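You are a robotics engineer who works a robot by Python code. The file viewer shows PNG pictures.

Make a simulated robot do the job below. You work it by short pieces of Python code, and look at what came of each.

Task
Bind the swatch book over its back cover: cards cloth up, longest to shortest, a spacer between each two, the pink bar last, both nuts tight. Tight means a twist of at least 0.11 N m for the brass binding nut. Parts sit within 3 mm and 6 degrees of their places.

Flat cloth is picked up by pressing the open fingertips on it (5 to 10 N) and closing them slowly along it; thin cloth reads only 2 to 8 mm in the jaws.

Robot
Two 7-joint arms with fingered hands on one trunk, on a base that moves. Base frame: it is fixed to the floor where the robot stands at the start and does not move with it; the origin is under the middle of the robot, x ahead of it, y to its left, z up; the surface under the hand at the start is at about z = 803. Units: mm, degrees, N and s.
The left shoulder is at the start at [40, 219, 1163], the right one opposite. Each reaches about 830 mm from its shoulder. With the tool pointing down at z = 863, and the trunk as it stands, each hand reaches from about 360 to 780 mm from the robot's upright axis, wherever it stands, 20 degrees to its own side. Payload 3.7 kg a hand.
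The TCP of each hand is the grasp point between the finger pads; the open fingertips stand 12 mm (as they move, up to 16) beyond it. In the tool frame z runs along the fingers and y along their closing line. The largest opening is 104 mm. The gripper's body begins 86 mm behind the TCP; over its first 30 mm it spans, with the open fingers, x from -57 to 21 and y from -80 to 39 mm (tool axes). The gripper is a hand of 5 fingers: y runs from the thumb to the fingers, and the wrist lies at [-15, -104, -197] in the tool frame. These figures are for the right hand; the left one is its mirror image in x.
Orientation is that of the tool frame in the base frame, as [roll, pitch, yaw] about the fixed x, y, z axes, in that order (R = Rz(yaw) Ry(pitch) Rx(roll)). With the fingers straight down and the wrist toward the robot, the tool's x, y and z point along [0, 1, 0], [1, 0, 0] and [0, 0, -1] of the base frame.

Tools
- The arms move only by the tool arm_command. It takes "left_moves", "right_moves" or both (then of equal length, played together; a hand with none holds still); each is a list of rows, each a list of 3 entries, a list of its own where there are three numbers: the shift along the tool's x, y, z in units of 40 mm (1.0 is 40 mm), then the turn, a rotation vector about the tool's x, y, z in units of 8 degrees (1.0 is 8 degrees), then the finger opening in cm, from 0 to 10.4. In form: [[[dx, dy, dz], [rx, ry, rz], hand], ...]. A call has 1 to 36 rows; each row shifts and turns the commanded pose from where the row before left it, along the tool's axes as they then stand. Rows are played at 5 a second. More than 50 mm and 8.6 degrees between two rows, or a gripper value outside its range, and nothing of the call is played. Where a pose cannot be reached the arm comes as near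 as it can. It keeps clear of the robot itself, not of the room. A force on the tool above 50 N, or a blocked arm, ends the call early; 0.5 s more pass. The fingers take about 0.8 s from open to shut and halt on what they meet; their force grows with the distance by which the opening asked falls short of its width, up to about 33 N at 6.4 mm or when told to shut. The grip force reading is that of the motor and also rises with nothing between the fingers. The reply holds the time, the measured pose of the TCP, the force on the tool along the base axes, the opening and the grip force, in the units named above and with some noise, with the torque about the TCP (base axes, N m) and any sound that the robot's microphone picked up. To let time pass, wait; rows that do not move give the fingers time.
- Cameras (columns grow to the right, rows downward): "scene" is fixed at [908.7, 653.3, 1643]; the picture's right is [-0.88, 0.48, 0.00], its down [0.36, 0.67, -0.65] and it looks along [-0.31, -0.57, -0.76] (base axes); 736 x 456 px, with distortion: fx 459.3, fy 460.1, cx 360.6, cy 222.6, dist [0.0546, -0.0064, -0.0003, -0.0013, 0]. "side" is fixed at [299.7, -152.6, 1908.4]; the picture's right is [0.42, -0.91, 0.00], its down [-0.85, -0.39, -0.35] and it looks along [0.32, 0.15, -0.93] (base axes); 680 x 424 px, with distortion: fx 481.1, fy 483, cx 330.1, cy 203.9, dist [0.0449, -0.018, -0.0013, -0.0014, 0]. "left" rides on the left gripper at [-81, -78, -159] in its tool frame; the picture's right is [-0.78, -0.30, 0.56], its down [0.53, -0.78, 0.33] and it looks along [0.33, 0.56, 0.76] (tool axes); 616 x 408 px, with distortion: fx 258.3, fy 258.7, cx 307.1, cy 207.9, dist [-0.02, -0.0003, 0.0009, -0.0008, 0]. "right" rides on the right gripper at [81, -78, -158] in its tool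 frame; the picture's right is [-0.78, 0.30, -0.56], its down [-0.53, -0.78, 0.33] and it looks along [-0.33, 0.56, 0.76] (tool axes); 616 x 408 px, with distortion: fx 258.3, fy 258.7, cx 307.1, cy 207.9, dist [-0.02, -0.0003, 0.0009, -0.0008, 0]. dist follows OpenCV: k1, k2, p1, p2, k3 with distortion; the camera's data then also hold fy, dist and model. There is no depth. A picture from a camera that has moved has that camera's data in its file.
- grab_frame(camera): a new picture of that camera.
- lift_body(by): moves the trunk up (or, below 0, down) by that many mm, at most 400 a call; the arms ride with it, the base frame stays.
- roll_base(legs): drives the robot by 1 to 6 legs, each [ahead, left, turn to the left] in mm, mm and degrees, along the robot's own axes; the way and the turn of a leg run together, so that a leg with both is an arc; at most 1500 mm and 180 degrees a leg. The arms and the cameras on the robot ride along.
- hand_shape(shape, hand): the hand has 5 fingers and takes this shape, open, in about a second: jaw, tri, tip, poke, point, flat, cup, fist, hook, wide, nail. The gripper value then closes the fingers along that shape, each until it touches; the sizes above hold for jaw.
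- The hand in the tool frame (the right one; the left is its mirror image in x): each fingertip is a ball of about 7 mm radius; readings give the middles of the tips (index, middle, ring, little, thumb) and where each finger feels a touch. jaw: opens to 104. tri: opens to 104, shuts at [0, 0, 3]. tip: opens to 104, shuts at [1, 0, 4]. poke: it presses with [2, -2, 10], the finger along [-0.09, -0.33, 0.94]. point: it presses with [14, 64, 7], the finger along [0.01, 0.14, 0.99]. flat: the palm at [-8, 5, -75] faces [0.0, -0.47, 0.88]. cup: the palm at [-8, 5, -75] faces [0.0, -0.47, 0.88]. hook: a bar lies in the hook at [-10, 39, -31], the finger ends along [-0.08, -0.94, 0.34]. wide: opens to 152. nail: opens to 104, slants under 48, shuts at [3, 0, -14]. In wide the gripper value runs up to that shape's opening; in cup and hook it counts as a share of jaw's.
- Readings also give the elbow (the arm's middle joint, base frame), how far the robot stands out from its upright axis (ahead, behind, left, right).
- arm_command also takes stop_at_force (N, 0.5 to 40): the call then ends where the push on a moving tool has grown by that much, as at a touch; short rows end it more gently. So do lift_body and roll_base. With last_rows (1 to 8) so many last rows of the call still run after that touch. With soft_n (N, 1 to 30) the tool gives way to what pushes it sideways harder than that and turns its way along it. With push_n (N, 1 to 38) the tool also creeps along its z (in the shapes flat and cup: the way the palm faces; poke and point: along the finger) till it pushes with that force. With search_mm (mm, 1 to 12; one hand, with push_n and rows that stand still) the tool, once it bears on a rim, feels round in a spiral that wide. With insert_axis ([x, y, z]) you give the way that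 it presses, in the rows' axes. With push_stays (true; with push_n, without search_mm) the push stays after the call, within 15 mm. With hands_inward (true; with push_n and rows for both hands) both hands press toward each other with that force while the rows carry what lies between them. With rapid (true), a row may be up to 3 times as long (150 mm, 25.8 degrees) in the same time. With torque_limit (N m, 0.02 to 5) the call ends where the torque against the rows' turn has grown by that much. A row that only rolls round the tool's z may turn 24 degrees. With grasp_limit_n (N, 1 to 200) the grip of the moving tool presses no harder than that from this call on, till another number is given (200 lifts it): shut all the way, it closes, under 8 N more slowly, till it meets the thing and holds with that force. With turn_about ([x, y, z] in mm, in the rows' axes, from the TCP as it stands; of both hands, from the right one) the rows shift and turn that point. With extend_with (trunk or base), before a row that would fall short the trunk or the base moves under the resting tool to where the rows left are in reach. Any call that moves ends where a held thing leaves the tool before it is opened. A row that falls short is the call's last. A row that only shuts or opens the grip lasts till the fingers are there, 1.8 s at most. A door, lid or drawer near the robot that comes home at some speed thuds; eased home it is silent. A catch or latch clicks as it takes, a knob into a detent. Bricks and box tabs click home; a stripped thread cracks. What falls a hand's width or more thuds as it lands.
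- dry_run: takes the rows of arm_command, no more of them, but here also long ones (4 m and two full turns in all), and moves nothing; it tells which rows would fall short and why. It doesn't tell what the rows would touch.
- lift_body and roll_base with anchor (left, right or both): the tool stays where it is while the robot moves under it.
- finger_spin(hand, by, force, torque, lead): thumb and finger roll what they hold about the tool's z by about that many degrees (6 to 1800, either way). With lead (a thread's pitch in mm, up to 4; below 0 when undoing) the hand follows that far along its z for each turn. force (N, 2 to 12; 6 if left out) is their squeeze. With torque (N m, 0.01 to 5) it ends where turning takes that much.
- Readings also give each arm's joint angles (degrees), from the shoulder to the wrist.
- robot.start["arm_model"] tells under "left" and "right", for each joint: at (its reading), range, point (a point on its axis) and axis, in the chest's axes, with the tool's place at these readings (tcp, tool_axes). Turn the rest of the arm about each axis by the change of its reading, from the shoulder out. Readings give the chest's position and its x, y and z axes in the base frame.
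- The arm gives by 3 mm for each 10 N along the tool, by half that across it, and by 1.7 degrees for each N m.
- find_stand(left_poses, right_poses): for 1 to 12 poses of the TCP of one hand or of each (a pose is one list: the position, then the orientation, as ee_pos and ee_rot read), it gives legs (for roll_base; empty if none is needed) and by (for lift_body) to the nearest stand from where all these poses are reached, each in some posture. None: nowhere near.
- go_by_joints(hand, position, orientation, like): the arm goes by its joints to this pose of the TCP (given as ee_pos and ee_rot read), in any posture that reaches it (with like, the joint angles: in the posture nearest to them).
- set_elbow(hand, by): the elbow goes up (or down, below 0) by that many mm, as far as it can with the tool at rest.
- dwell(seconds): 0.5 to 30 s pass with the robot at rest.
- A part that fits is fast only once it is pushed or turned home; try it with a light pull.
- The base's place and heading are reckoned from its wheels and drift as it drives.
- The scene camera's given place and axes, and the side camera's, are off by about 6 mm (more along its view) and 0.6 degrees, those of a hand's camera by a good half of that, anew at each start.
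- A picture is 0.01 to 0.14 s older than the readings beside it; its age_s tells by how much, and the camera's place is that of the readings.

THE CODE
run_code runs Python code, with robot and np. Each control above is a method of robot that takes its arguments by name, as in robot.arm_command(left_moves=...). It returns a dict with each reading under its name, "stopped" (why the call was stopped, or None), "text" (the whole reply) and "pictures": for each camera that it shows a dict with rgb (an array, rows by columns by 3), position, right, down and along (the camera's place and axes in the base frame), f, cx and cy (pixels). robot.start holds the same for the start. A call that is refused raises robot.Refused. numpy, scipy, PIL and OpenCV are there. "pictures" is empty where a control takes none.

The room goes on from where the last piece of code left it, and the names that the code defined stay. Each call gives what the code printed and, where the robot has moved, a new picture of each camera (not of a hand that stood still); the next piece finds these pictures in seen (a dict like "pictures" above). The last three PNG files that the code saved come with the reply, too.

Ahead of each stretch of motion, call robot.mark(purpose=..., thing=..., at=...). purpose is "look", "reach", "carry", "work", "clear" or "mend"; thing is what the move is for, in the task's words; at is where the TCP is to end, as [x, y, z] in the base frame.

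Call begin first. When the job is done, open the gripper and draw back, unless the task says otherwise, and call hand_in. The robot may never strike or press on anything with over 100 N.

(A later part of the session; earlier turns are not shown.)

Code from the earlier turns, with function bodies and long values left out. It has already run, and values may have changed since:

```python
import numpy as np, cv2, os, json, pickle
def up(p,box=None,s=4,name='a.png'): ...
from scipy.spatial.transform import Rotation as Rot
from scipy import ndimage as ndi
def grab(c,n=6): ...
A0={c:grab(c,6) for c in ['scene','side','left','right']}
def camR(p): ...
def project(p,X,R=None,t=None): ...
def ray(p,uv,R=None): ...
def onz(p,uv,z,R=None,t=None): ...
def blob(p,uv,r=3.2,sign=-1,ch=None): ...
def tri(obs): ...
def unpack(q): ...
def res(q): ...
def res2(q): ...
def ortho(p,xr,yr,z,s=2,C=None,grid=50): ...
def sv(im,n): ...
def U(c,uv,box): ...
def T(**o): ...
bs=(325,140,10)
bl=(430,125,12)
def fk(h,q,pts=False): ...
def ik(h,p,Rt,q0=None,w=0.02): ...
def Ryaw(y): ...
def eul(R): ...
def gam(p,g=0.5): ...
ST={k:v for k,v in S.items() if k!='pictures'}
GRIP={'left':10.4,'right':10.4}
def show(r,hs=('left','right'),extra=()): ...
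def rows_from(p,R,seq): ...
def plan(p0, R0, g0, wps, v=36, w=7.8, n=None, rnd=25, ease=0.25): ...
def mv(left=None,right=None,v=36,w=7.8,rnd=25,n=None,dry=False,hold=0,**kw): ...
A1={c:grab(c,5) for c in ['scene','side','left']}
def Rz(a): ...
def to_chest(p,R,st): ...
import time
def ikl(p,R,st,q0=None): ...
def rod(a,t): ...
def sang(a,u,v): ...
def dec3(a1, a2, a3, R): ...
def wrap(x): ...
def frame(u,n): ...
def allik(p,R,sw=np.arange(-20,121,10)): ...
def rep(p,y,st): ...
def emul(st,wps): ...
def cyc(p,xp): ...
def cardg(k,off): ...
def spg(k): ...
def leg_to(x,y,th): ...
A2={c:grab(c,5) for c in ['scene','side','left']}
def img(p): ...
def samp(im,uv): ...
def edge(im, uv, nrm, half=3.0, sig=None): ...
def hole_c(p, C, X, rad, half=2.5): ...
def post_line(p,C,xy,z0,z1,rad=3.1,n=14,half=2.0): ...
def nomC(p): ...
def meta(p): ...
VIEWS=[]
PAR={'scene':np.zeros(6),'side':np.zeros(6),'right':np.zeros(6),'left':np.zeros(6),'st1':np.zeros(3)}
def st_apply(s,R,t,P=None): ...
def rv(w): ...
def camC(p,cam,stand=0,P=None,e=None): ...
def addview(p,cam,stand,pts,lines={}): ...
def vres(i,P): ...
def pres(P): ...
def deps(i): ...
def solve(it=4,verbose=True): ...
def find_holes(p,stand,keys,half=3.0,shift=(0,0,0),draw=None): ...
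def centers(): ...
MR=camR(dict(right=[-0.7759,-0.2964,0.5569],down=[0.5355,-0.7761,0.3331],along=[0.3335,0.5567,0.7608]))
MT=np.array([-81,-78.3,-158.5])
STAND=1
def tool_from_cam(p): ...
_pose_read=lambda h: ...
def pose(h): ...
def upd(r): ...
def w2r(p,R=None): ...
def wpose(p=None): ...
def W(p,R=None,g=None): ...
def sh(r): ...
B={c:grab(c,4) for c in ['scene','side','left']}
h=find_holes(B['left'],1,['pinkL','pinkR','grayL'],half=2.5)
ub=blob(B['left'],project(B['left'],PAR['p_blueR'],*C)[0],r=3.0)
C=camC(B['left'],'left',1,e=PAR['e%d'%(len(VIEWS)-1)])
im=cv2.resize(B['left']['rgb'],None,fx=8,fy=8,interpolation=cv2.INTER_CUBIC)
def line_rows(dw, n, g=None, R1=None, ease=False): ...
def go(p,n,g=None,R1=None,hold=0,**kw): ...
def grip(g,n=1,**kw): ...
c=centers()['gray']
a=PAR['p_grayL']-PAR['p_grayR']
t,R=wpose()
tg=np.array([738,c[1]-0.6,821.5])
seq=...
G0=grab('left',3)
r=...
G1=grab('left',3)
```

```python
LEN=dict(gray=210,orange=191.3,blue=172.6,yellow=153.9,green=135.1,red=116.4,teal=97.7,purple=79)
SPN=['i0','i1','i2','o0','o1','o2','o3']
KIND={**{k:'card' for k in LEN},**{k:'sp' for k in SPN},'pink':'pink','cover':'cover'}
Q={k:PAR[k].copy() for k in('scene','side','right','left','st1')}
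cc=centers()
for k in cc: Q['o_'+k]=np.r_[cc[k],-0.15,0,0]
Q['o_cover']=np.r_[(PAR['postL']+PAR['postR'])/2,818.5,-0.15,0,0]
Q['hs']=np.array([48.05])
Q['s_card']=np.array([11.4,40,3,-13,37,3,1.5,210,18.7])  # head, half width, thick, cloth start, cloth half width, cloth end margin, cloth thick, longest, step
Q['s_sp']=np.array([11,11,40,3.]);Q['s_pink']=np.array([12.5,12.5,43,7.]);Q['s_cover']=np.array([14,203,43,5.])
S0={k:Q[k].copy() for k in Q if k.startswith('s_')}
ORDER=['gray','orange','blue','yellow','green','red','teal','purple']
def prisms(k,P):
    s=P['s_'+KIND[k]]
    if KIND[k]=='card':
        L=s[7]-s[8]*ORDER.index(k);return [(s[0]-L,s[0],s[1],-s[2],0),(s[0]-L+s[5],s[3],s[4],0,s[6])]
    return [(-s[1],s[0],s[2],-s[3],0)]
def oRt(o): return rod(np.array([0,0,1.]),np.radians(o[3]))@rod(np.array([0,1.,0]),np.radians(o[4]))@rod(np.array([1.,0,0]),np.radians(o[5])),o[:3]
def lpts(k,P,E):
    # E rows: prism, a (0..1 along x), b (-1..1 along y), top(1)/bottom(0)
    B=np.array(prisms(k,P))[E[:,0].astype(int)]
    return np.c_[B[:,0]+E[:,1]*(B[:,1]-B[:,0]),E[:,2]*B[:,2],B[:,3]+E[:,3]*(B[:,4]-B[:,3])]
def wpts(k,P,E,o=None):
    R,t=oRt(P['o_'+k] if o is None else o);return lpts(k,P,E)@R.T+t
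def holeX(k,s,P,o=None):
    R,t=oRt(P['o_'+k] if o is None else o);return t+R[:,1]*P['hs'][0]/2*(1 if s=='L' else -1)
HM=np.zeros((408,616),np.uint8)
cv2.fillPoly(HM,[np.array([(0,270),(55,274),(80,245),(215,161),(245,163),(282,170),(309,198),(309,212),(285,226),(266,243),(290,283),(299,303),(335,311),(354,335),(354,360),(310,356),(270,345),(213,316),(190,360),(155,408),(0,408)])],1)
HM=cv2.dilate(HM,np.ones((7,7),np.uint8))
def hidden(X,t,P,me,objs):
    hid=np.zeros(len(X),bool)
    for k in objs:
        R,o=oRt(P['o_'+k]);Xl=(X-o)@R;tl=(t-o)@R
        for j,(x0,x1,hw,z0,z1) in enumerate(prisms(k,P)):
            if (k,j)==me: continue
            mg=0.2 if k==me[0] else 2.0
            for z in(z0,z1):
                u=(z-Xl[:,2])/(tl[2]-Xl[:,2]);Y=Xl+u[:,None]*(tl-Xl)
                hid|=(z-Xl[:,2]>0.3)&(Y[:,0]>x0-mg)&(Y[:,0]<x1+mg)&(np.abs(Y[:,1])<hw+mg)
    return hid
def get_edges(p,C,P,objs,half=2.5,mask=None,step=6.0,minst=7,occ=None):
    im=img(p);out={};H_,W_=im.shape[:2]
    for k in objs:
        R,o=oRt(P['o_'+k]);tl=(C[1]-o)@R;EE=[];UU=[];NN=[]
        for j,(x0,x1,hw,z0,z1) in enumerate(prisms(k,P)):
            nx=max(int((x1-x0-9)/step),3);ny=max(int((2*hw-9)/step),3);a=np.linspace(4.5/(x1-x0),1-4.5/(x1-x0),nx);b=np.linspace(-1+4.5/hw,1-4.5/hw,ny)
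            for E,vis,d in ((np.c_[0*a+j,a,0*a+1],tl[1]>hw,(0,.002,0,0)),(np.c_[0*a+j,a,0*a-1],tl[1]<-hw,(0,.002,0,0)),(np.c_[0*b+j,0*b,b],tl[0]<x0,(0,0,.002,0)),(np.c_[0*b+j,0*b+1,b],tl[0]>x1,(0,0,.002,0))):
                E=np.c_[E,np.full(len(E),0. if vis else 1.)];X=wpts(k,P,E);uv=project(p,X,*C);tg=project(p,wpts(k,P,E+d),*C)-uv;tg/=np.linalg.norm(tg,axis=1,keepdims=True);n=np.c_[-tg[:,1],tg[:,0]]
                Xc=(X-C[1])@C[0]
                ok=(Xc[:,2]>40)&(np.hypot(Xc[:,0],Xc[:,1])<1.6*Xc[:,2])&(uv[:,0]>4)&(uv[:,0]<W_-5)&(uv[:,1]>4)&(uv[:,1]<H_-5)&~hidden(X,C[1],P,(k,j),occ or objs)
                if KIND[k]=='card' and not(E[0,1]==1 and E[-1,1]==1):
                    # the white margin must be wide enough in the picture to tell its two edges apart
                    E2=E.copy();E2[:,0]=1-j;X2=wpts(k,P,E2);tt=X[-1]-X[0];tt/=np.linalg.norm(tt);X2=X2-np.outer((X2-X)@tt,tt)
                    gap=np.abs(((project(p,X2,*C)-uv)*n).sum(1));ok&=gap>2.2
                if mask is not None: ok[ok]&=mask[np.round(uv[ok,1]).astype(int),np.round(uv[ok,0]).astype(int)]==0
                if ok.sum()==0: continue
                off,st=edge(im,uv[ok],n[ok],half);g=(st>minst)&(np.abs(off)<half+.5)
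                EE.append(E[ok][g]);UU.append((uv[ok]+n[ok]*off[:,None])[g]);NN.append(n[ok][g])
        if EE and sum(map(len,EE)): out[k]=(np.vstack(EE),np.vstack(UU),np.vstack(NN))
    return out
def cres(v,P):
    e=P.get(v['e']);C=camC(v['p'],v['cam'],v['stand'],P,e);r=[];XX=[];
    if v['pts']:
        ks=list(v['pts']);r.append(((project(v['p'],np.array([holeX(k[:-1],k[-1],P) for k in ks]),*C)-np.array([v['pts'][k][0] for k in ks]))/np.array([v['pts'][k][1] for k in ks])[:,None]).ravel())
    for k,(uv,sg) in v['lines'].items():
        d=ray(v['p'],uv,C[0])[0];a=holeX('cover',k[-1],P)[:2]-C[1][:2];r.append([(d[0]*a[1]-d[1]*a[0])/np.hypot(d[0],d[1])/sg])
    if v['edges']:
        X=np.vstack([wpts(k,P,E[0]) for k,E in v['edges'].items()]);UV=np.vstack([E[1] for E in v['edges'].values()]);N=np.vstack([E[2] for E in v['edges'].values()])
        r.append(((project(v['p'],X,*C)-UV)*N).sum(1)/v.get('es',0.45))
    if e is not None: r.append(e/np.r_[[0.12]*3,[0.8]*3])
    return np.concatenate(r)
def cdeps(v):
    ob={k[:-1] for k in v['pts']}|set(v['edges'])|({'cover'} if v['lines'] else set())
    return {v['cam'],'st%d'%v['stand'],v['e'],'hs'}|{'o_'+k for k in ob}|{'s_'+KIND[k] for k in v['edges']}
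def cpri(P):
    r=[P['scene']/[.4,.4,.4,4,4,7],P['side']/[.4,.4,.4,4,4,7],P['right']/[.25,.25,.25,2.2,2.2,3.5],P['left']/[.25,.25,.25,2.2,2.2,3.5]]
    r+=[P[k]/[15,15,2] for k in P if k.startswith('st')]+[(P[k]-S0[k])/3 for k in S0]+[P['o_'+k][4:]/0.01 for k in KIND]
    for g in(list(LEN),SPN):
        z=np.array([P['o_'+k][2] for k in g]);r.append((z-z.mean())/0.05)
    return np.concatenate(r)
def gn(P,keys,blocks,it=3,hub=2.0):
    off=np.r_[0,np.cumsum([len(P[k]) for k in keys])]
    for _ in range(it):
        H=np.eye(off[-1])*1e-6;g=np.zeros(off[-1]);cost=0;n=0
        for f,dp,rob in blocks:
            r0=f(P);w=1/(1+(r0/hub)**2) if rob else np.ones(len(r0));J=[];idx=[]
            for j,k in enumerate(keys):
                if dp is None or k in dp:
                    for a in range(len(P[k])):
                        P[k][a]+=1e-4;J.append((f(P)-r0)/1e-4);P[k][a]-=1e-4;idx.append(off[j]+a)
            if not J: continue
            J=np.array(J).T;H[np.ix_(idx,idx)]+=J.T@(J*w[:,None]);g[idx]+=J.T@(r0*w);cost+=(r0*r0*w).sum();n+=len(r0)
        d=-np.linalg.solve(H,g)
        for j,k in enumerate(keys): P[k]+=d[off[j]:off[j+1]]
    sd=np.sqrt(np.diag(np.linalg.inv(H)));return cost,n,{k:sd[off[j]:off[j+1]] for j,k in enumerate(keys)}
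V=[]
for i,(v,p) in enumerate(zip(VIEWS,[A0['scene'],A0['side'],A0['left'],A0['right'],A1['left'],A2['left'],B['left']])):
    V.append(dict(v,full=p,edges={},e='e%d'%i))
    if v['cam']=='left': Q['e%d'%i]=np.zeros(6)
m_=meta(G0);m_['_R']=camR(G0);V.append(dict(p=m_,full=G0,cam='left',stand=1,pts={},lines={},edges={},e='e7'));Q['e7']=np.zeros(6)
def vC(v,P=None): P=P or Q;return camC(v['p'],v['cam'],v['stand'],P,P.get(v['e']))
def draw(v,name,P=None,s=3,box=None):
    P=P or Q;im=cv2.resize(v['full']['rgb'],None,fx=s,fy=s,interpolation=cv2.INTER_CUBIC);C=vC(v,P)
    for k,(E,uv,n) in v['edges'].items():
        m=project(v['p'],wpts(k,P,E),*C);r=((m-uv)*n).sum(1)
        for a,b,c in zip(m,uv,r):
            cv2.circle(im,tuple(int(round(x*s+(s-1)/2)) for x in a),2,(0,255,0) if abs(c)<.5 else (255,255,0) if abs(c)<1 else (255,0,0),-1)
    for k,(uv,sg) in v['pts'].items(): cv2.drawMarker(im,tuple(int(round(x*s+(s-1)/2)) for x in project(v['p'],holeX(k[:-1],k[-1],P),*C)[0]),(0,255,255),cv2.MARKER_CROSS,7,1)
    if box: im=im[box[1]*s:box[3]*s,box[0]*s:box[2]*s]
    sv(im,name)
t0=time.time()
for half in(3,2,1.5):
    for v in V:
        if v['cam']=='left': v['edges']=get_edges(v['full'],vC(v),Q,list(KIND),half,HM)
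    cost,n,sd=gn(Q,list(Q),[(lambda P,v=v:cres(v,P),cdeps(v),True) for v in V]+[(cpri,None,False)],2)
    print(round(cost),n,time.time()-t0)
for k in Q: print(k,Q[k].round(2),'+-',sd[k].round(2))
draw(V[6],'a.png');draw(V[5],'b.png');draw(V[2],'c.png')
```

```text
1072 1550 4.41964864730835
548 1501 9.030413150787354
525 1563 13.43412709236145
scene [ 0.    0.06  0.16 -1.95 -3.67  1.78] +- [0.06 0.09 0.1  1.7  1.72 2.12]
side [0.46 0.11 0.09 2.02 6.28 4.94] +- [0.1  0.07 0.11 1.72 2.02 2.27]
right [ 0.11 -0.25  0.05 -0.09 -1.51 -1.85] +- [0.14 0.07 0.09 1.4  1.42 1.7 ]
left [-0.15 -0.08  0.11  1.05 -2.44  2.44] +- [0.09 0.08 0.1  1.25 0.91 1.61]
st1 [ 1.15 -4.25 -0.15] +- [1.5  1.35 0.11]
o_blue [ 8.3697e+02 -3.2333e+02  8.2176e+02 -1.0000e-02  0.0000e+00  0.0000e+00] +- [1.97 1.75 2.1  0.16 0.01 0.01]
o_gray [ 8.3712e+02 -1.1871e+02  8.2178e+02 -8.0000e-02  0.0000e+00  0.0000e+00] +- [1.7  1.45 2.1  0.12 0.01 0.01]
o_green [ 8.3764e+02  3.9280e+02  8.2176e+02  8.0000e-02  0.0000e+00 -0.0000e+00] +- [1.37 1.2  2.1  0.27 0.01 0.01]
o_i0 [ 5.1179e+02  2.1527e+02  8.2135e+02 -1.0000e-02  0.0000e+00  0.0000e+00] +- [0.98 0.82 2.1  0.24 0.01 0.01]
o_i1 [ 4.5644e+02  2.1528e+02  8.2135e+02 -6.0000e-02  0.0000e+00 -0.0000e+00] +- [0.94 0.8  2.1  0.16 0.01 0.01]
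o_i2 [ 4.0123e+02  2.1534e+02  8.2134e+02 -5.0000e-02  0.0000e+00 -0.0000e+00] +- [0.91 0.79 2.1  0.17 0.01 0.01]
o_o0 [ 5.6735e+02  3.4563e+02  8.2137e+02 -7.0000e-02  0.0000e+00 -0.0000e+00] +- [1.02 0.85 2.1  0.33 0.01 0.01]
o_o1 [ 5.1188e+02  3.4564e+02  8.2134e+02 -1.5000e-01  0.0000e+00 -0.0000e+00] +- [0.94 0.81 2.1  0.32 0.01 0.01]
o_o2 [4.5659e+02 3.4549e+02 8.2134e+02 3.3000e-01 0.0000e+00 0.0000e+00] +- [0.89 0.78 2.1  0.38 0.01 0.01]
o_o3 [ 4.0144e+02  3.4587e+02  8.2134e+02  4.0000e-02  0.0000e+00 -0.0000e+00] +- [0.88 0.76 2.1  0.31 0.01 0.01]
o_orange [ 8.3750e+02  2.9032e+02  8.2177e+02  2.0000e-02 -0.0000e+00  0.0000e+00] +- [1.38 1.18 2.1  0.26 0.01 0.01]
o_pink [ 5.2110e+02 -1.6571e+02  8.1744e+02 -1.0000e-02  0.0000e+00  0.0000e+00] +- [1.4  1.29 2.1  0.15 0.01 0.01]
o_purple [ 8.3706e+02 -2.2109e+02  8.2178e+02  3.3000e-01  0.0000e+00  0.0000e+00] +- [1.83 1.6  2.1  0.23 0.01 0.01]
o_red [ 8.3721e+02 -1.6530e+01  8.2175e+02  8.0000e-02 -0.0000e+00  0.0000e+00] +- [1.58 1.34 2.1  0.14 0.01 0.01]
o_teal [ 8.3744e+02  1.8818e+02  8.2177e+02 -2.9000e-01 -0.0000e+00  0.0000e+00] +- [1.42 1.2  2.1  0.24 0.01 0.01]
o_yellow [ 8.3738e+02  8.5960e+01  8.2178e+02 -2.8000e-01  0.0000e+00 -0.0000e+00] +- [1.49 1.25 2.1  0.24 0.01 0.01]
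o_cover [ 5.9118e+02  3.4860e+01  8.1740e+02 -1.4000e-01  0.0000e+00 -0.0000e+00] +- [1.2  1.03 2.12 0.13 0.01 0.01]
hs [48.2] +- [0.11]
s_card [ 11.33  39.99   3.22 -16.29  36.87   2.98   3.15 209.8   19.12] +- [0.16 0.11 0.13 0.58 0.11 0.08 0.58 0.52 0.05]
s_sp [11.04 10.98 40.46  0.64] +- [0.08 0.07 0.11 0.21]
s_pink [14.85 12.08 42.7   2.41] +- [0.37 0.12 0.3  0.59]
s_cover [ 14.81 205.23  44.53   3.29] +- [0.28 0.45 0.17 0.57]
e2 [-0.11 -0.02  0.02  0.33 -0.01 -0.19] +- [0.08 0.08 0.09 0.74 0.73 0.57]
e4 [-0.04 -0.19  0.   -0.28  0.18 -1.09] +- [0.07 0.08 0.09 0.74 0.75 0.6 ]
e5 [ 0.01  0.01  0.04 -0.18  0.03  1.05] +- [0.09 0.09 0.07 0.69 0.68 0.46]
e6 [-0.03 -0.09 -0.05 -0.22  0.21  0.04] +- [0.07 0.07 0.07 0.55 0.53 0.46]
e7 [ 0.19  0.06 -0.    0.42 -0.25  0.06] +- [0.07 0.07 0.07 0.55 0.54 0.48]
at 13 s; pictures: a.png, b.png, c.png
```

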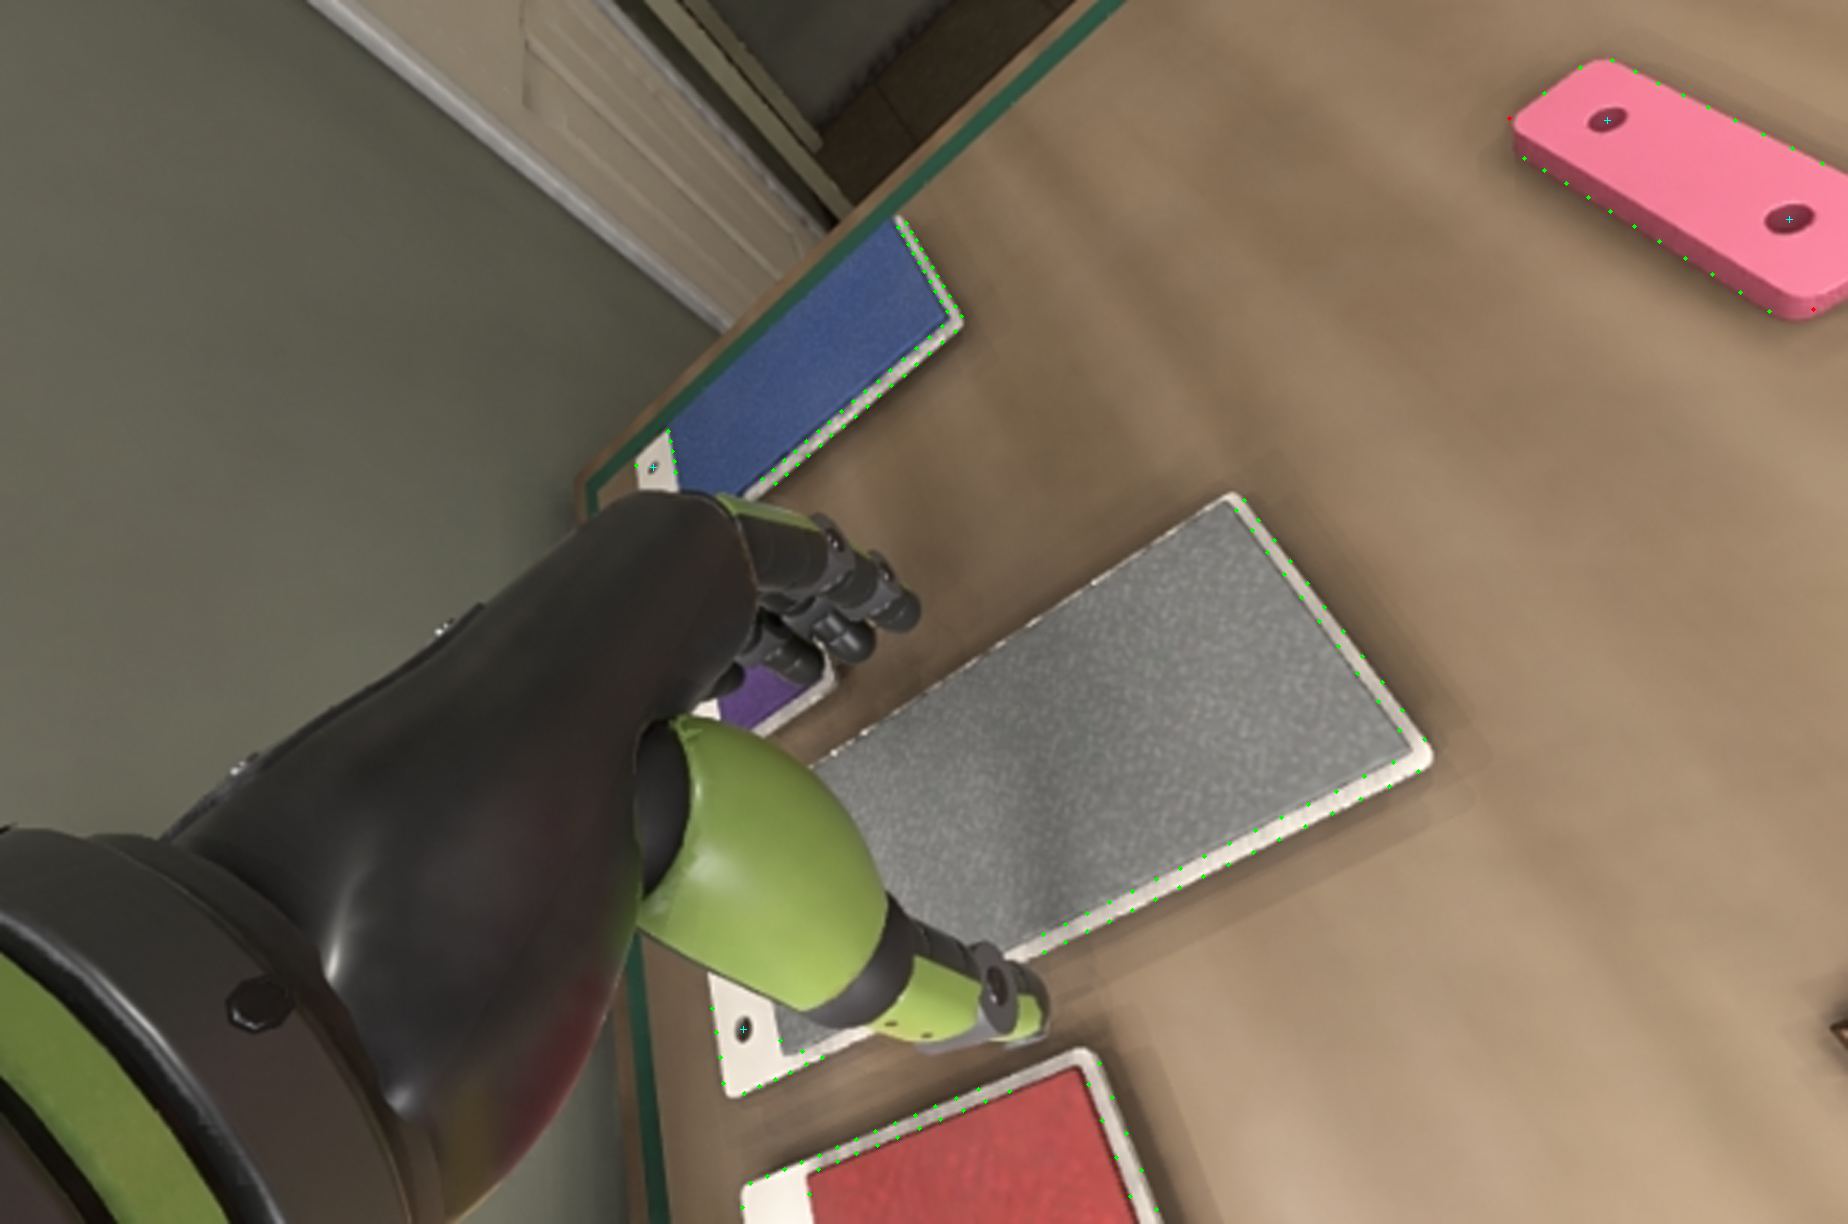

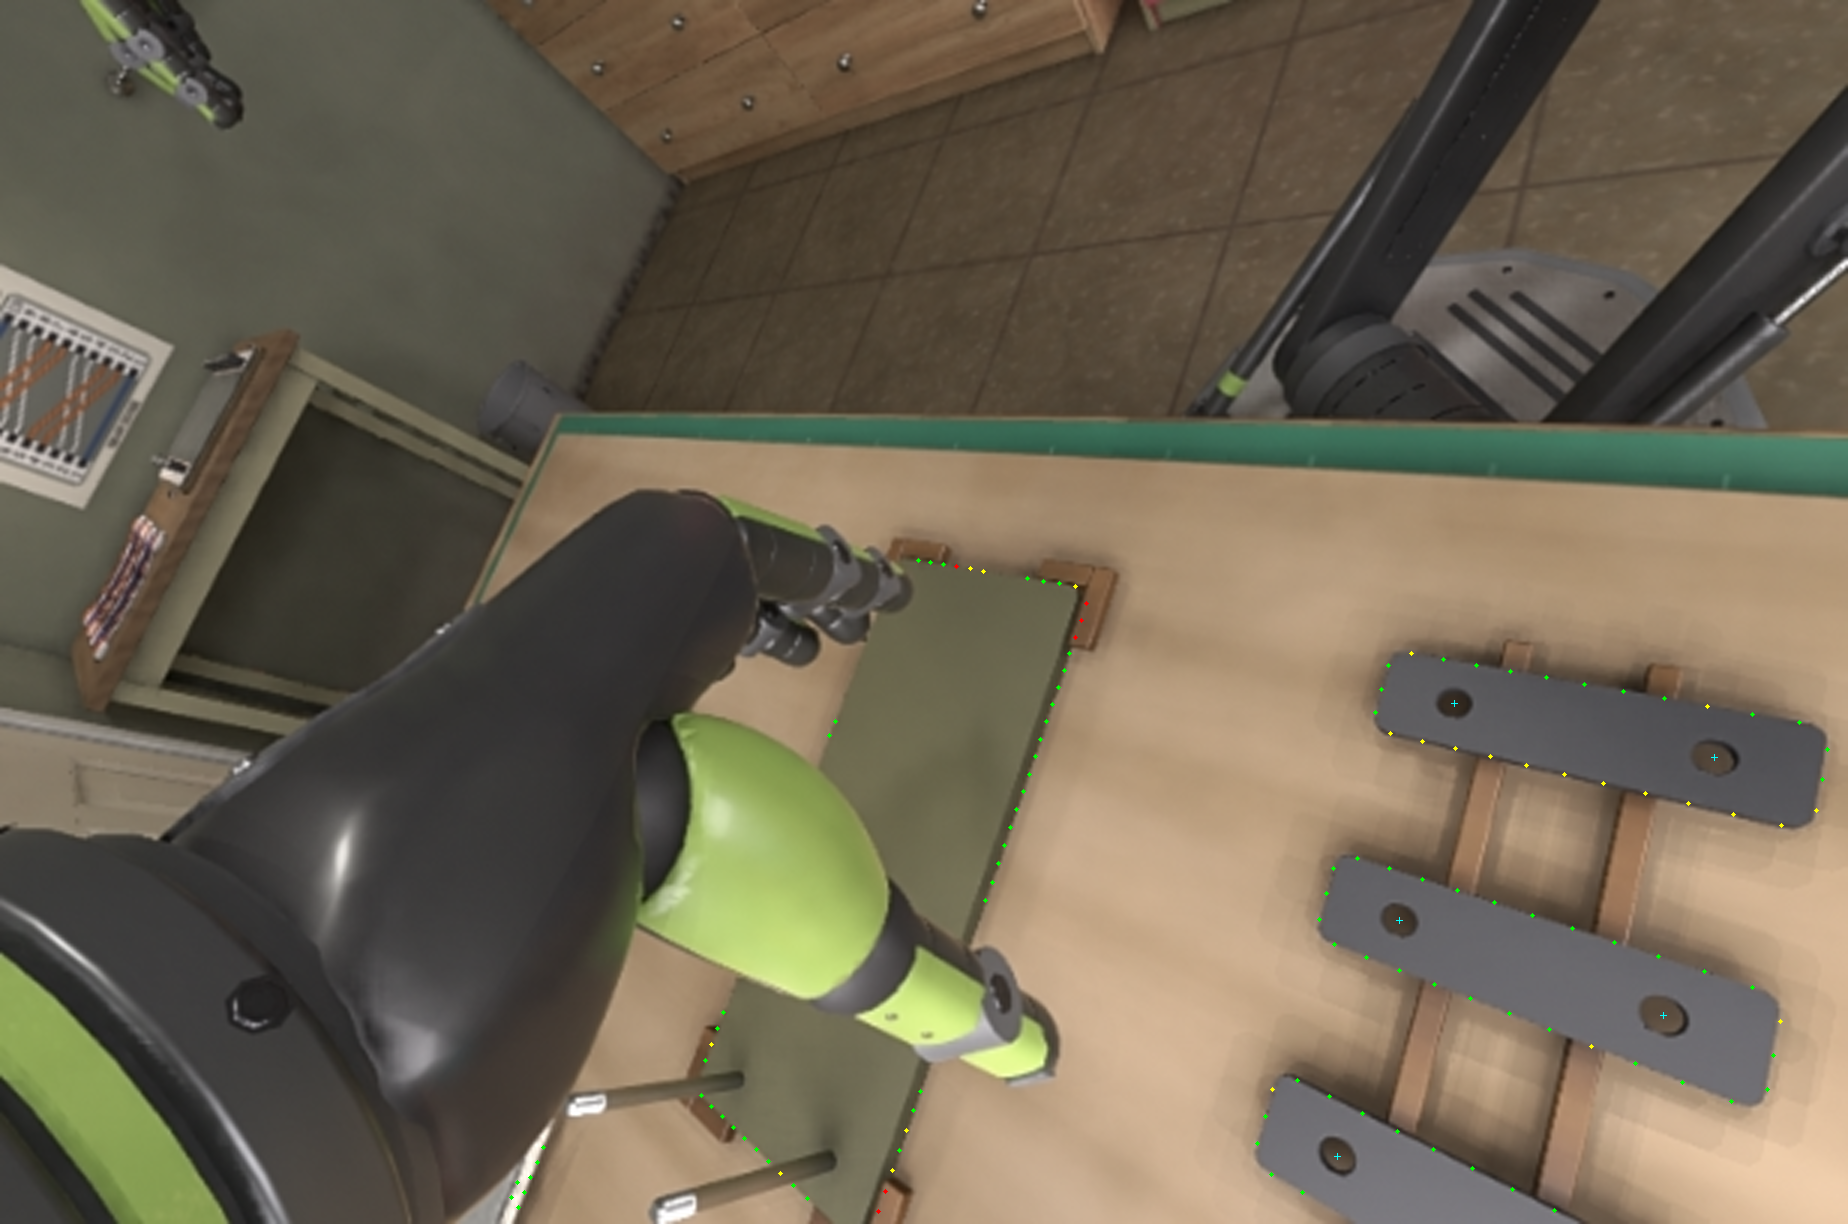

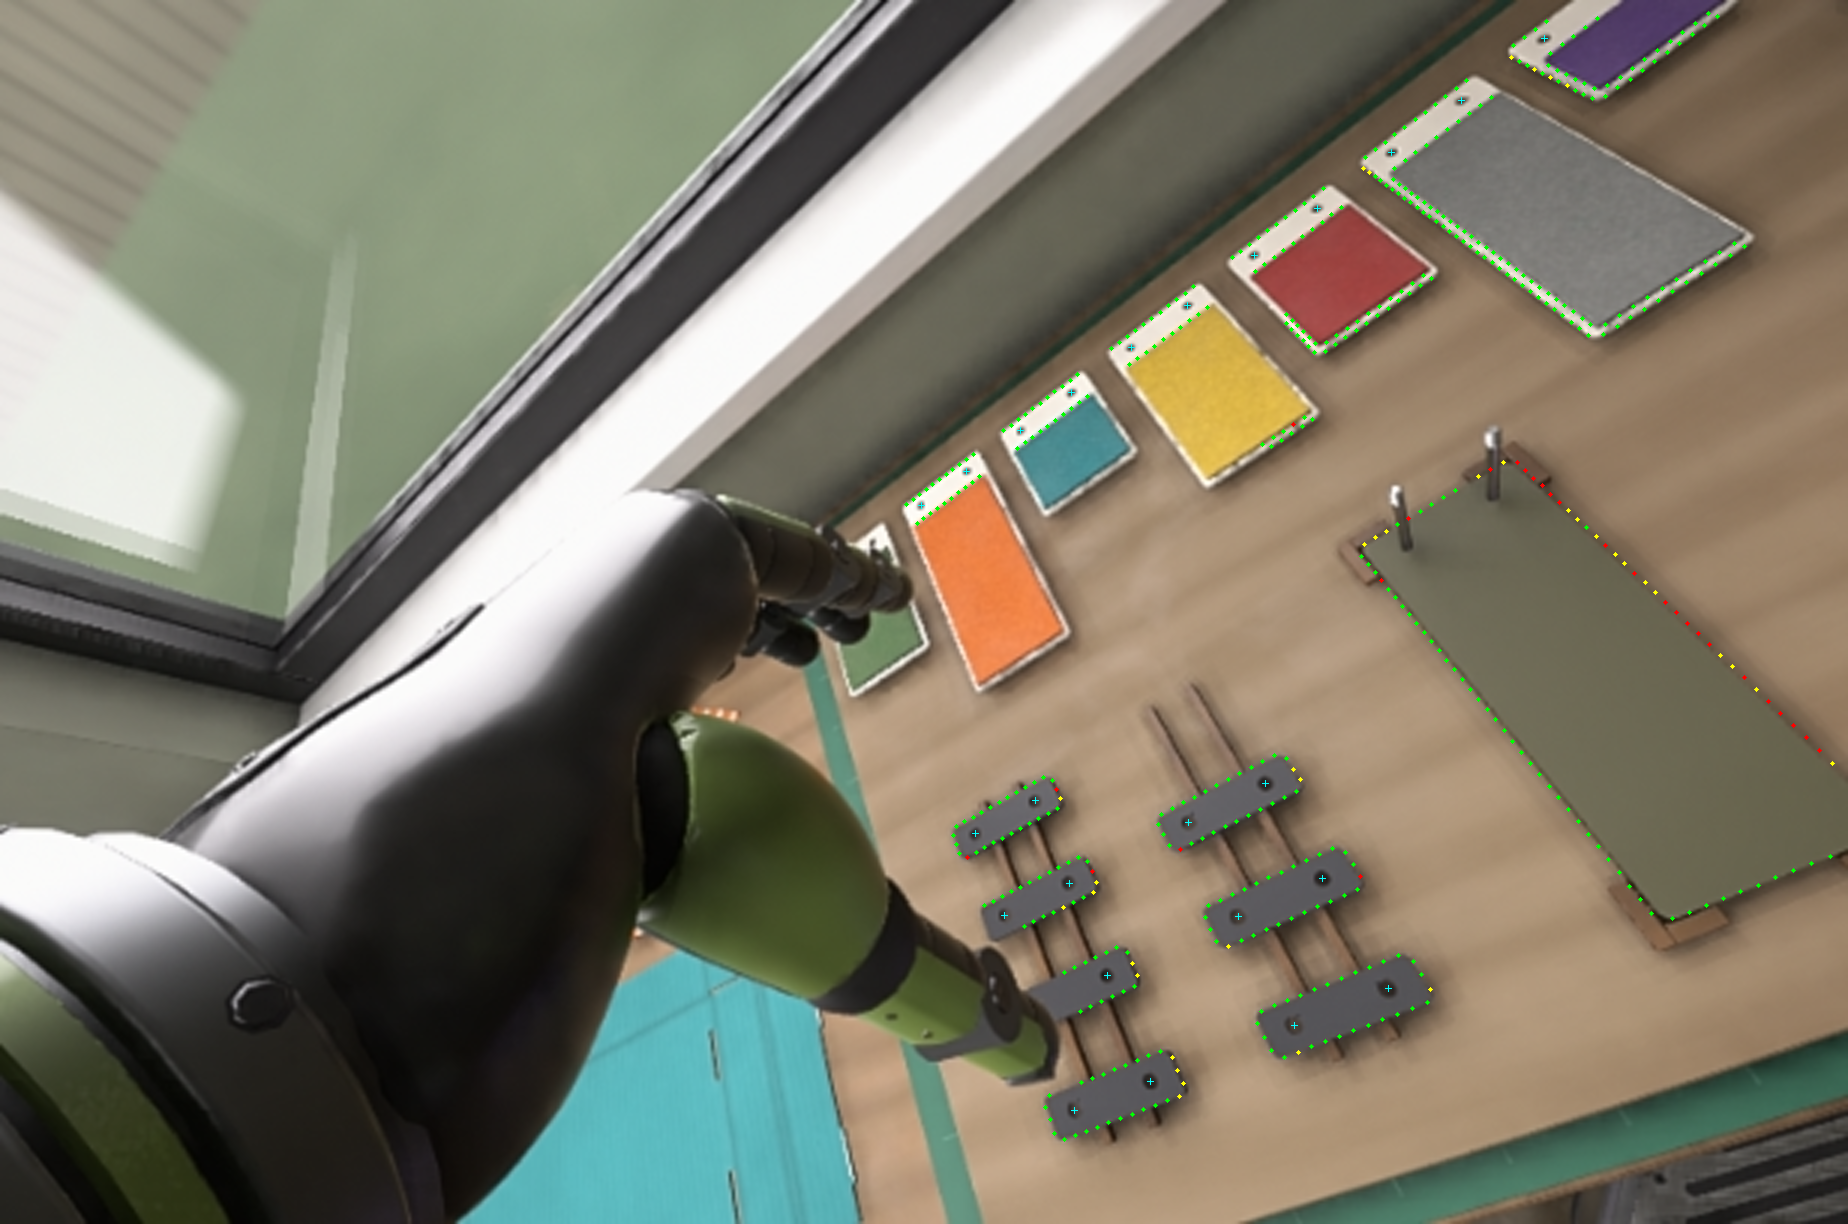

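```python
FACE=dict(sp=(92,92,104),pink=(245,125,155),cover=(112,112,84))
def get_edges(p,C,P,objs,half=2.5,mask=None,step=6.0,minst=7,occ=None):
    im0=img(p);out={};H_,W_=im0.shape[:2];bg=np.array([184,152,124.]);bg/=np.linalg.norm(bg);IMS={}
    for k in objs:
        kd=KIND[k]
        if kd=='card': im=im0;ms=minst
        else:
            if kd not in IMS:
                u=np.array(FACE[kd],float);u-=bg*(u@bg);u/=u@u;IMS[kd]=np.repeat((im0@u*100)[...,None],3,2)
            im=IMS[kd];ms=25
        R,o=oRt(P['o_'+k]);tl=(C[1]-o)@R;EE=[];UU=[];NN=[]
        for j,(x0,x1,hw,z0,z1) in enumerate(prisms(k,P)):
            cr=dict(card=4.5,sp=4.5,pink=7,cover=26)[kd]
            nx=max(int((x1-x0-2*cr)/step),3);ny=max(int((2*hw-2*cr)/step),3)*(2 if kd=='cover' else 1);a=np.linspace(cr/(x1-x0),1-cr/(x1-x0),nx);b=np.linspace(-1+cr/hw,1-cr/hw,ny)
            for E,vis,d in ((np.c_[0*a+j,a,0*a+1],tl[1]>hw,(0,.002,0,0)),(np.c_[0*a+j,a,0*a-1],tl[1]<-hw,(0,.002,0,0)),(np.c_[0*b+j,0*b,b],tl[0]<x0,(0,0,.002,0)),(np.c_[0*b+j,0*b+1,b],tl[0]>x1,(0,0,.002,0))):
                E=np.c_[E,np.full(len(E),0. if vis and kd=='card' else 1.)];X=wpts(k,P,E);Xc=(X-C[1])@C[0]
                ok=(Xc[:,2]>40)&(np.hypot(Xc[:,0],Xc[:,1])<1.6*Xc[:,2])
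                if not ok.any(): continue
                uv=project(p,X,*C);tg=project(p,wpts(k,P,E+d),*C)-uv;tg/=np.linalg.norm(tg,axis=1,keepdims=True);n=np.c_[-tg[:,1],tg[:,0]]
                ok&=(uv[:,0]>4)&(uv[:,0]<W_-5)&(uv[:,1]>4)&(uv[:,1]<H_-5)&~hidden(X,C[1],P,(k,j),occ or objs)
                if kd=='card' and not(E[0,1]==1 and E[-1,1]==1):
                    E2=E.copy();E2[:,0]=1-j;X2=wpts(k,P,E2);tt=X[-1]-X[0];tt/=np.linalg.norm(tt);X2=X2-np.outer((X2-X)@tt,tt)
                    gap=np.abs(((project(p,X2,*C)-uv)*n).sum(1));ok&=gap>2.2
                if kd!='card' and vis:
                    gap=np.abs(((project(p,wpts(k,P,E-[0,0,0,1]),*C)-uv)*n).sum(1));ok&=(gap<0.5)|((gap>4)&(kd=='pink'))
                if mask is not None: ok[ok]&=mask[np.round(uv[ok,1]).astype(int),np.round(uv[ok,0]).astype(int)]==0
                if ok.sum()==0: continue
                off,st=edge(im,uv[ok],n[ok],half);g=(st>ms)&(np.abs(off)<half+.5)
                EE.append(E[ok][g]);UU.append((uv[ok]+n[ok]*off[:,None])[g]);NN.append(n[ok][g])
        if EE and sum(map(len,EE)): out[k]=(np.vstack(EE),np.vstack(UU),np.vstack(NN))
    return out
Q['s_sp'][:]=S0['s_sp'][:]=[11,11,40,3.2];Q['s_pink'][:]=S0['s_pink'][:]=[12.5,12.5,43,6.5];Q['s_cover'][:]=S0['s_cover'][:]=[14.5,205,43.5,5.]
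for half in(2,1.5,1.5):
    for v in V:
        if v['cam']=='left': v['edges']=get_edges(v['full'],vC(v),Q,list(KIND),half,HM)
    for i in(0,1,3): V[i]['edges']=get_edges(V[i]['full'],vC(V[i]),Q,['cover'],1.2);V[i]['es']=0.6
    cost,n,sd=gn(Q,list(Q),[(lambda P,v=v:cres(v,P),cdeps(v),True) for v in V]+[(cpri,None,False)],2)
    print(round(cost),n)
np.set_printoptions(suppress=True,linewidth=170)
for k in Q:
    if not k.startswith('o_') or k in('o_cover','o_gray','o_pink','o_i2','o_o3','o_orange'): print(k,Q[k].round(2),'+-',sd[k].round(2))
def vtool(v,P=None):
    P=P or Q;R,t=vC(v,P);q=P['left'];R0=R@rv(q[:3]).T;t0=t-R0@q[3:];Rt=R0@MR.T;return t0-Rt@MT,Rt
for v in V[5:]: a,b=vtool(v);print(a.round(2),eul(b).round(2))
draw(V[2],'c.png',s=3,box=(260,0,616,408))
```

```text
380 1501
360 1497
358 1496
scene [ 0.1   0.17  0.01 -2.96 -3.11  0.61] +- [0.05 0.09 0.09 1.66 1.69 2.12]
side [0.35 0.07 0.07 1.66 3.49 3.97] +- [0.1  0.07 0.11 1.7  2.   2.26]
right [ 0.44 -0.19  0.09 -1.47  0.74 -1.46] +- [0.1  0.07 0.09 1.38 1.27 1.7 ]
left [-0.18 -0.06  0.03 -0.47 -2.73  1.35] +- [0.09 0.08 0.1  1.23 0.9  1.59]
st1 [ 0.05 -2.93 -0.16] +- [1.52 1.37 0.11]
o_gray [ 836.34 -117.34  823.42   -0.02    0.      0.  ] +- [1.7  1.46 2.07 0.12 0.01 0.01]
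o_i2 [400.76 216.07 823.97  -0.12  -0.    -0.  ] +- [0.92 0.81 2.06 0.18 0.01 0.01]
o_o3 [401.   346.14 823.97  -0.26  -0.    -0.  ] +- [0.89 0.78 2.06 0.33 0.01 0.01]
o_orange [836.47 291.24 823.42   0.1   -0.     0.  ] +- [1.4  1.18 2.07 0.26 0.01 0.01]
o_pink [ 520.53 -164.66  819.96    0.11   -0.     -0.  ] +- [1.4  1.3  2.08 0.16 0.01 0.01]
o_cover [590.83  35.6  818.47  -0.06  -0.     0.  ] +- [1.21 1.04 2.07 0.14 0.01 0.01]
hs [48.05] +- [0.11]
s_card [ 11.33  39.93   3.24 -16.56  36.8    3.01   3.5  209.64  19.11] +- [0.16 0.11 0.13 0.58 0.11 0.08 0.58 0.52 0.05]
s_sp [10.55 11.08 39.53  3.2 ] +- [0.08 0.08 0.11 3.  ]
s_pink [13.31 12.27 42.66  6.5 ] +- [0.8  0.13 0.3  3.  ]
s_cover [ 14.25 205.54  42.87   5.  ] +- [0.27 0.45 0.17 3.  ]
e2 [-0.03  0.03 -0.02  0.21 -0.05 -0.39] +- [0.07 0.08 0.09 0.72 0.74 0.57]
e4 [-0.07 -0.04  0.06 -0.01  0.19 -0.08] +- [0.08 0.08 0.09 0.73 0.75 0.57]
e5 [-0.07 -0.03  0.06 -0.37  0.24  0.39] +- [0.09 0.09 0.07 0.7  0.68 0.45]
e6 [-0.02  0.03 -0.07  0.12  0.1   0.33] +- [0.07 0.08 0.07 0.55 0.54 0.46]
e7 [ 0.18  0.02 -0.01  0.24 -0.35 -0.13] +- [0.07 0.08 0.07 0.55 0.54 0.49]
[462.58  98.17 891.63] [179.86   0.11 -44.66]
[ 734.23 -118.5   850.64] [-179.81    0.09   -0.08]
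[ 739.89 -118.58  823.37] [179.94  -0.08  -0.09]
at 13 s; pictures: c.png
```

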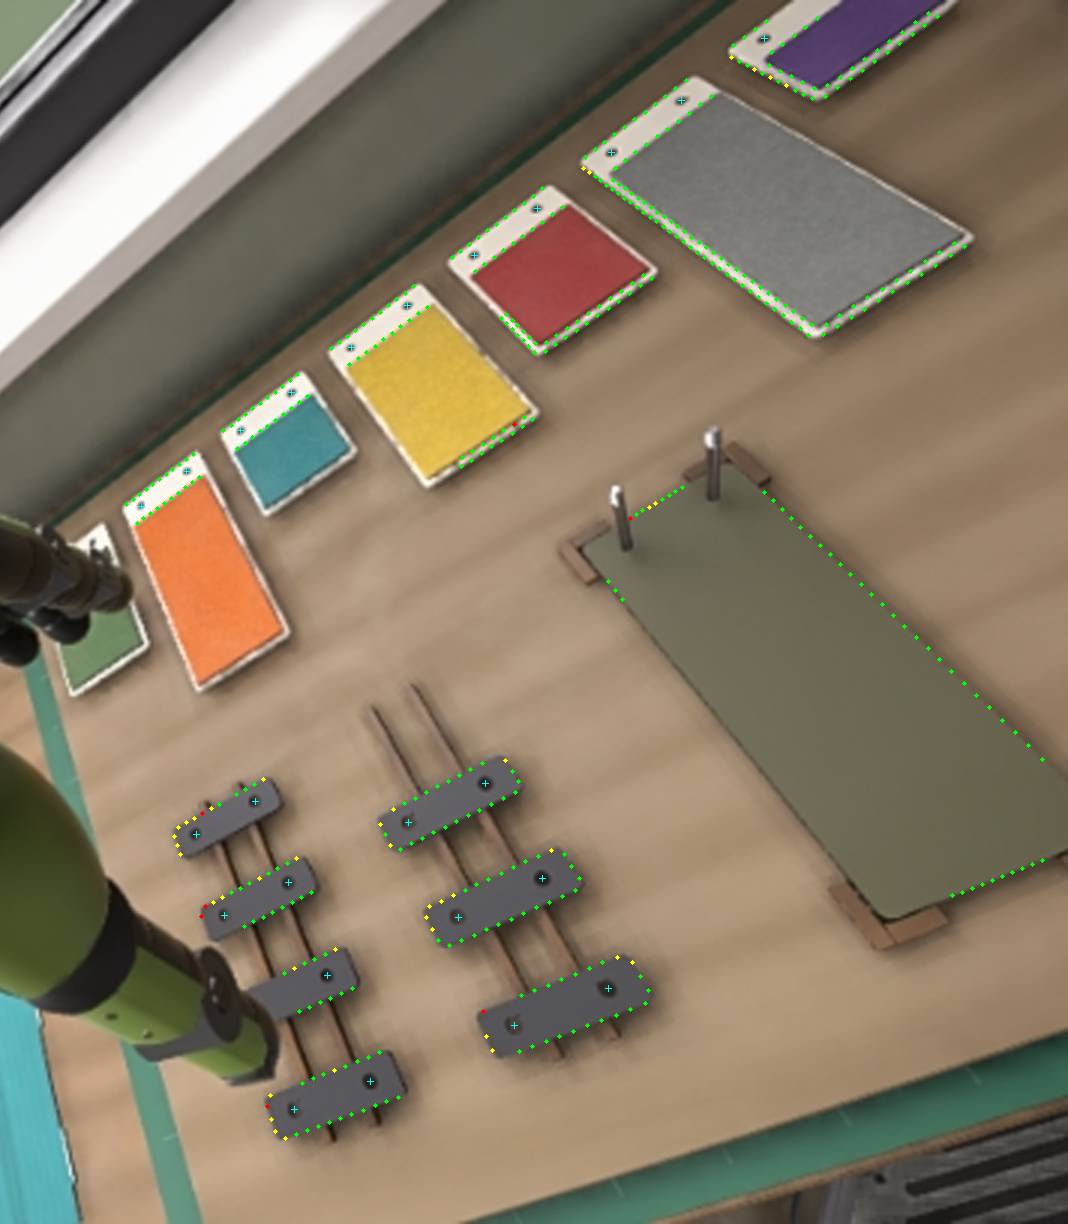

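```python
import copy
Q['s_sp'][:]=[11,11,40,3.3]
for k in('scene','side','left','right','st1'): PAR[k]=Q[k]
def o_from(R,t): e=Rot.from_matrix(R).as_euler('ZYX',degrees=True);return np.r_[t,e]
HELD=None;INH=None;CUR=None
def fixed_holes(p,cam,k,P):
    out={};C=camC(p,cam,0,P);g=img(p).mean(2)
    for s in'LR':
        u0=project(p,holeX(k,s,P),*C)[0];x,y=np.round(u0).astype(int)
        if not(5<x<g.shape[1]-5 and 5<y<g.shape[0]-5): continue
        u=blob(p,u0,r=2.8);a=np.linspace(0,6.28,12,endpoint=False)
        ring=ndi.map_coordinates(g,[u[1]+2.8*np.sin(a),u[0]+2.8*np.cos(a)],order=1);c=ndi.map_coordinates(g,[[u[1]],[u[0]]],order=1)[0]
        if (u!=u0).any() and np.linalg.norm(u-u0)<1.6 and ring.min()>150 and ring.min()-c>25: out[k+s]=(u,0.15)
    return out
def hand_holes(p,C,k,P,half):
    out={};rad=dict(card=3.5,sp=3.95,pink=3.65)[KIND[k]]
    for s in'LR':
        X=holeX(k,s,P);Xc=(X-C[1])@C[0]
        if Xc[2]<40 or np.hypot(*Xc[:2])>1.5*Xc[2] or 258*rad/np.linalg.norm(Xc)<2.6: continue
        u=project(p,X,*C)[0];x,y=np.round(u).astype(int)
        if not(9<x<606 and 9<y<398) or HM[y-2:y+3,x-2:x+3].any() or hidden(X[None],C[1],P,(k,0),list(KIND))[0]: continue
        try: uv,X2,r_,sd=hole_c(p,C,X,rad,half)
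        except Exception: continue
        if abs(r_-rad)<0.45 and sd<0.22: out[k+s]=(uv,0.15)
    return out
def look(free=(),fixed=True,name='a.png',holes=True,box=None,skip=(),newstand=False,n=3,halves=(4,2.5,1.5),pri=(2.5,2.5)):
    global CUR,INH,LV,LF
    p=grab('left',n);m_=meta(p);m_['_R']=camR(p);P=copy.deepcopy(Q);P['e']=np.zeros(6)
    v=dict(p=m_,full=p,cam='left',stand=STAND,pts={},lines={},edges={},e='e');free=list(free)+([HELD] if HELD else [])
    if HELD:
        t,R=vtool(v,P);P['o_'+HELD]=o_from(R@INH[0],t+R@INH[1])
    o0={k:P['o_'+k].copy() for k in free};keys=['e']+['o_'+k for k in free]+(['st%d'%STAND] if newstand else []);FV=[]
    F={c:grab(c,2) for c in('scene','side')};LF=F
    def pr(P):
        r=[np.zeros(1)]
        for k in free:
            d=P['o_'+k]-o0[k];r.append(d/np.r_[[pri[0]]*3,[pri[1]]*3])
        return np.concatenate(r)
    objs=[k for k in KIND if k not in skip]
    for half in halves:
        C=vC(v,P);v['edges']=get_edges(p,C,P,objs,half,HM,occ=list(KIND));v['pts']={}
        if holes:
            for k in objs:
                if k!='cover' and k not in PLACED: v['pts'].update(hand_holes(p,C,k,P,min(half,2.5)))
        FV=[]
        if fixed and half<3:
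            for c in F:
                pts={}
                for k in free:
                    if KIND[k]=='card' and k not in PLACED: pts.update(fixed_holes(F[c],c,k,P))
                if pts: FV.append(dict(p=F[c],full=F[c],cam=c,stand=0,pts=pts,lines={},edges={},e=None))
        cost,nn,sd=gn(P,keys,[(lambda P,v=w:cres(v,P),None,True) for w in [v]+FV]+[(pr,None,False)],3)
    CUR=vtool(v,P);LV=v
    if newstand: Q['st%d'%STAND][:]=P['st%d'%STAND];print('stand',P['st%d'%STAND].round(2))
    print('tool',CUR[0].round(2),eul(CUR[1]).round(2),'e',P['e'].round(2),'sd',sd['e'][3:].round(2),'rms',round(np.sqrt(cost/nn),2),{k:len(E[0]) for k,E in v['edges'].items()},list(v['pts']))
    for w in FV: print('  ',w['cam'],list(w['pts']),(cres(w,P)*0.15).round(2))
    for k in free:
        Q['o_'+k]=P['o_'+k].copy();print('  ',k,Q['o_'+k].round(2),'+-',sd['o_'+k].round(2),'| to posts',(Q['o_'+k]-Q['o_cover'])[:4].round(2))
    if HELD:
        R,t=oRt(Q['o_'+HELD]);INH=(CUR[1].T@R,CUR[1].T@(t-CUR[0]));print('   in hand',INH[1].round(2),o_from(Ryaw(0)@INH[0],np.zeros(3))[3:].round(2))
    if name: draw(v,name,P,s=3,box=box)
    Q['e']=P['e'];return P
PLACED=[]
P=look(free=['gray'],name=None)
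def take(k):
    global HELD,INH
    HELD=k;R,t=oRt(Q['o_'+k]);INH=(CUR[1].T@R,CUR[1].T@(t-CUR[0]));print('in hand',INH[1].round(2))
take('gray')
def T2(**o):
    obs=[]
    for i,uv in o.items():
        v=V[int(i[1:])];C=vC(v);obs.append((C[1],ray(v['p'],uv,C[0])[0]))
    return tri(obs).round(1)
print('tipL',T2(v0=U('',(338,768),bs),v2=U('',(424,442),bl),v5=U('',(437,828),(180,335,12))))
print('tipR',T2(v0=U('',(233,622),bs),v2=U('',(815,205),bl),v5=U('',(100,405),(180,335,12))))
print('thread start',T2(v0=U('',(338,808),bs),v2=U('',(426,515),bl),v5=U('',(615,790),(180,335,12))))
```

```text
tool [ 739.31 -118.42  823.48] [179.86  -0.13  -0.12] e [-0.01 -0.04  0.04  1.48 -0.12  0.91] sd [0.27 0.25 0.32] rms 0.33 {'gray': 67, 'blue': 72, 'red': 31} ['grayL']
   scene ['grayL', 'grayR'] [ 0.04 -0.02  0.    0.07]
   gray [ 836.12 -118.28  823.24    0.08    0.36    0.42] +- [0.14 0.11 0.29 0.09 0.34 0.51] | to posts [ 245.29 -153.88    4.76    0.14]
in hand [96.81 -0.35  0.46]
tipL [591.1  59.3 890.3]
tipR [591.2  11.  890.2]
thread start [590.5  60.6 876.6]
at 13 s; pictures: none, as the robot has not moved
```

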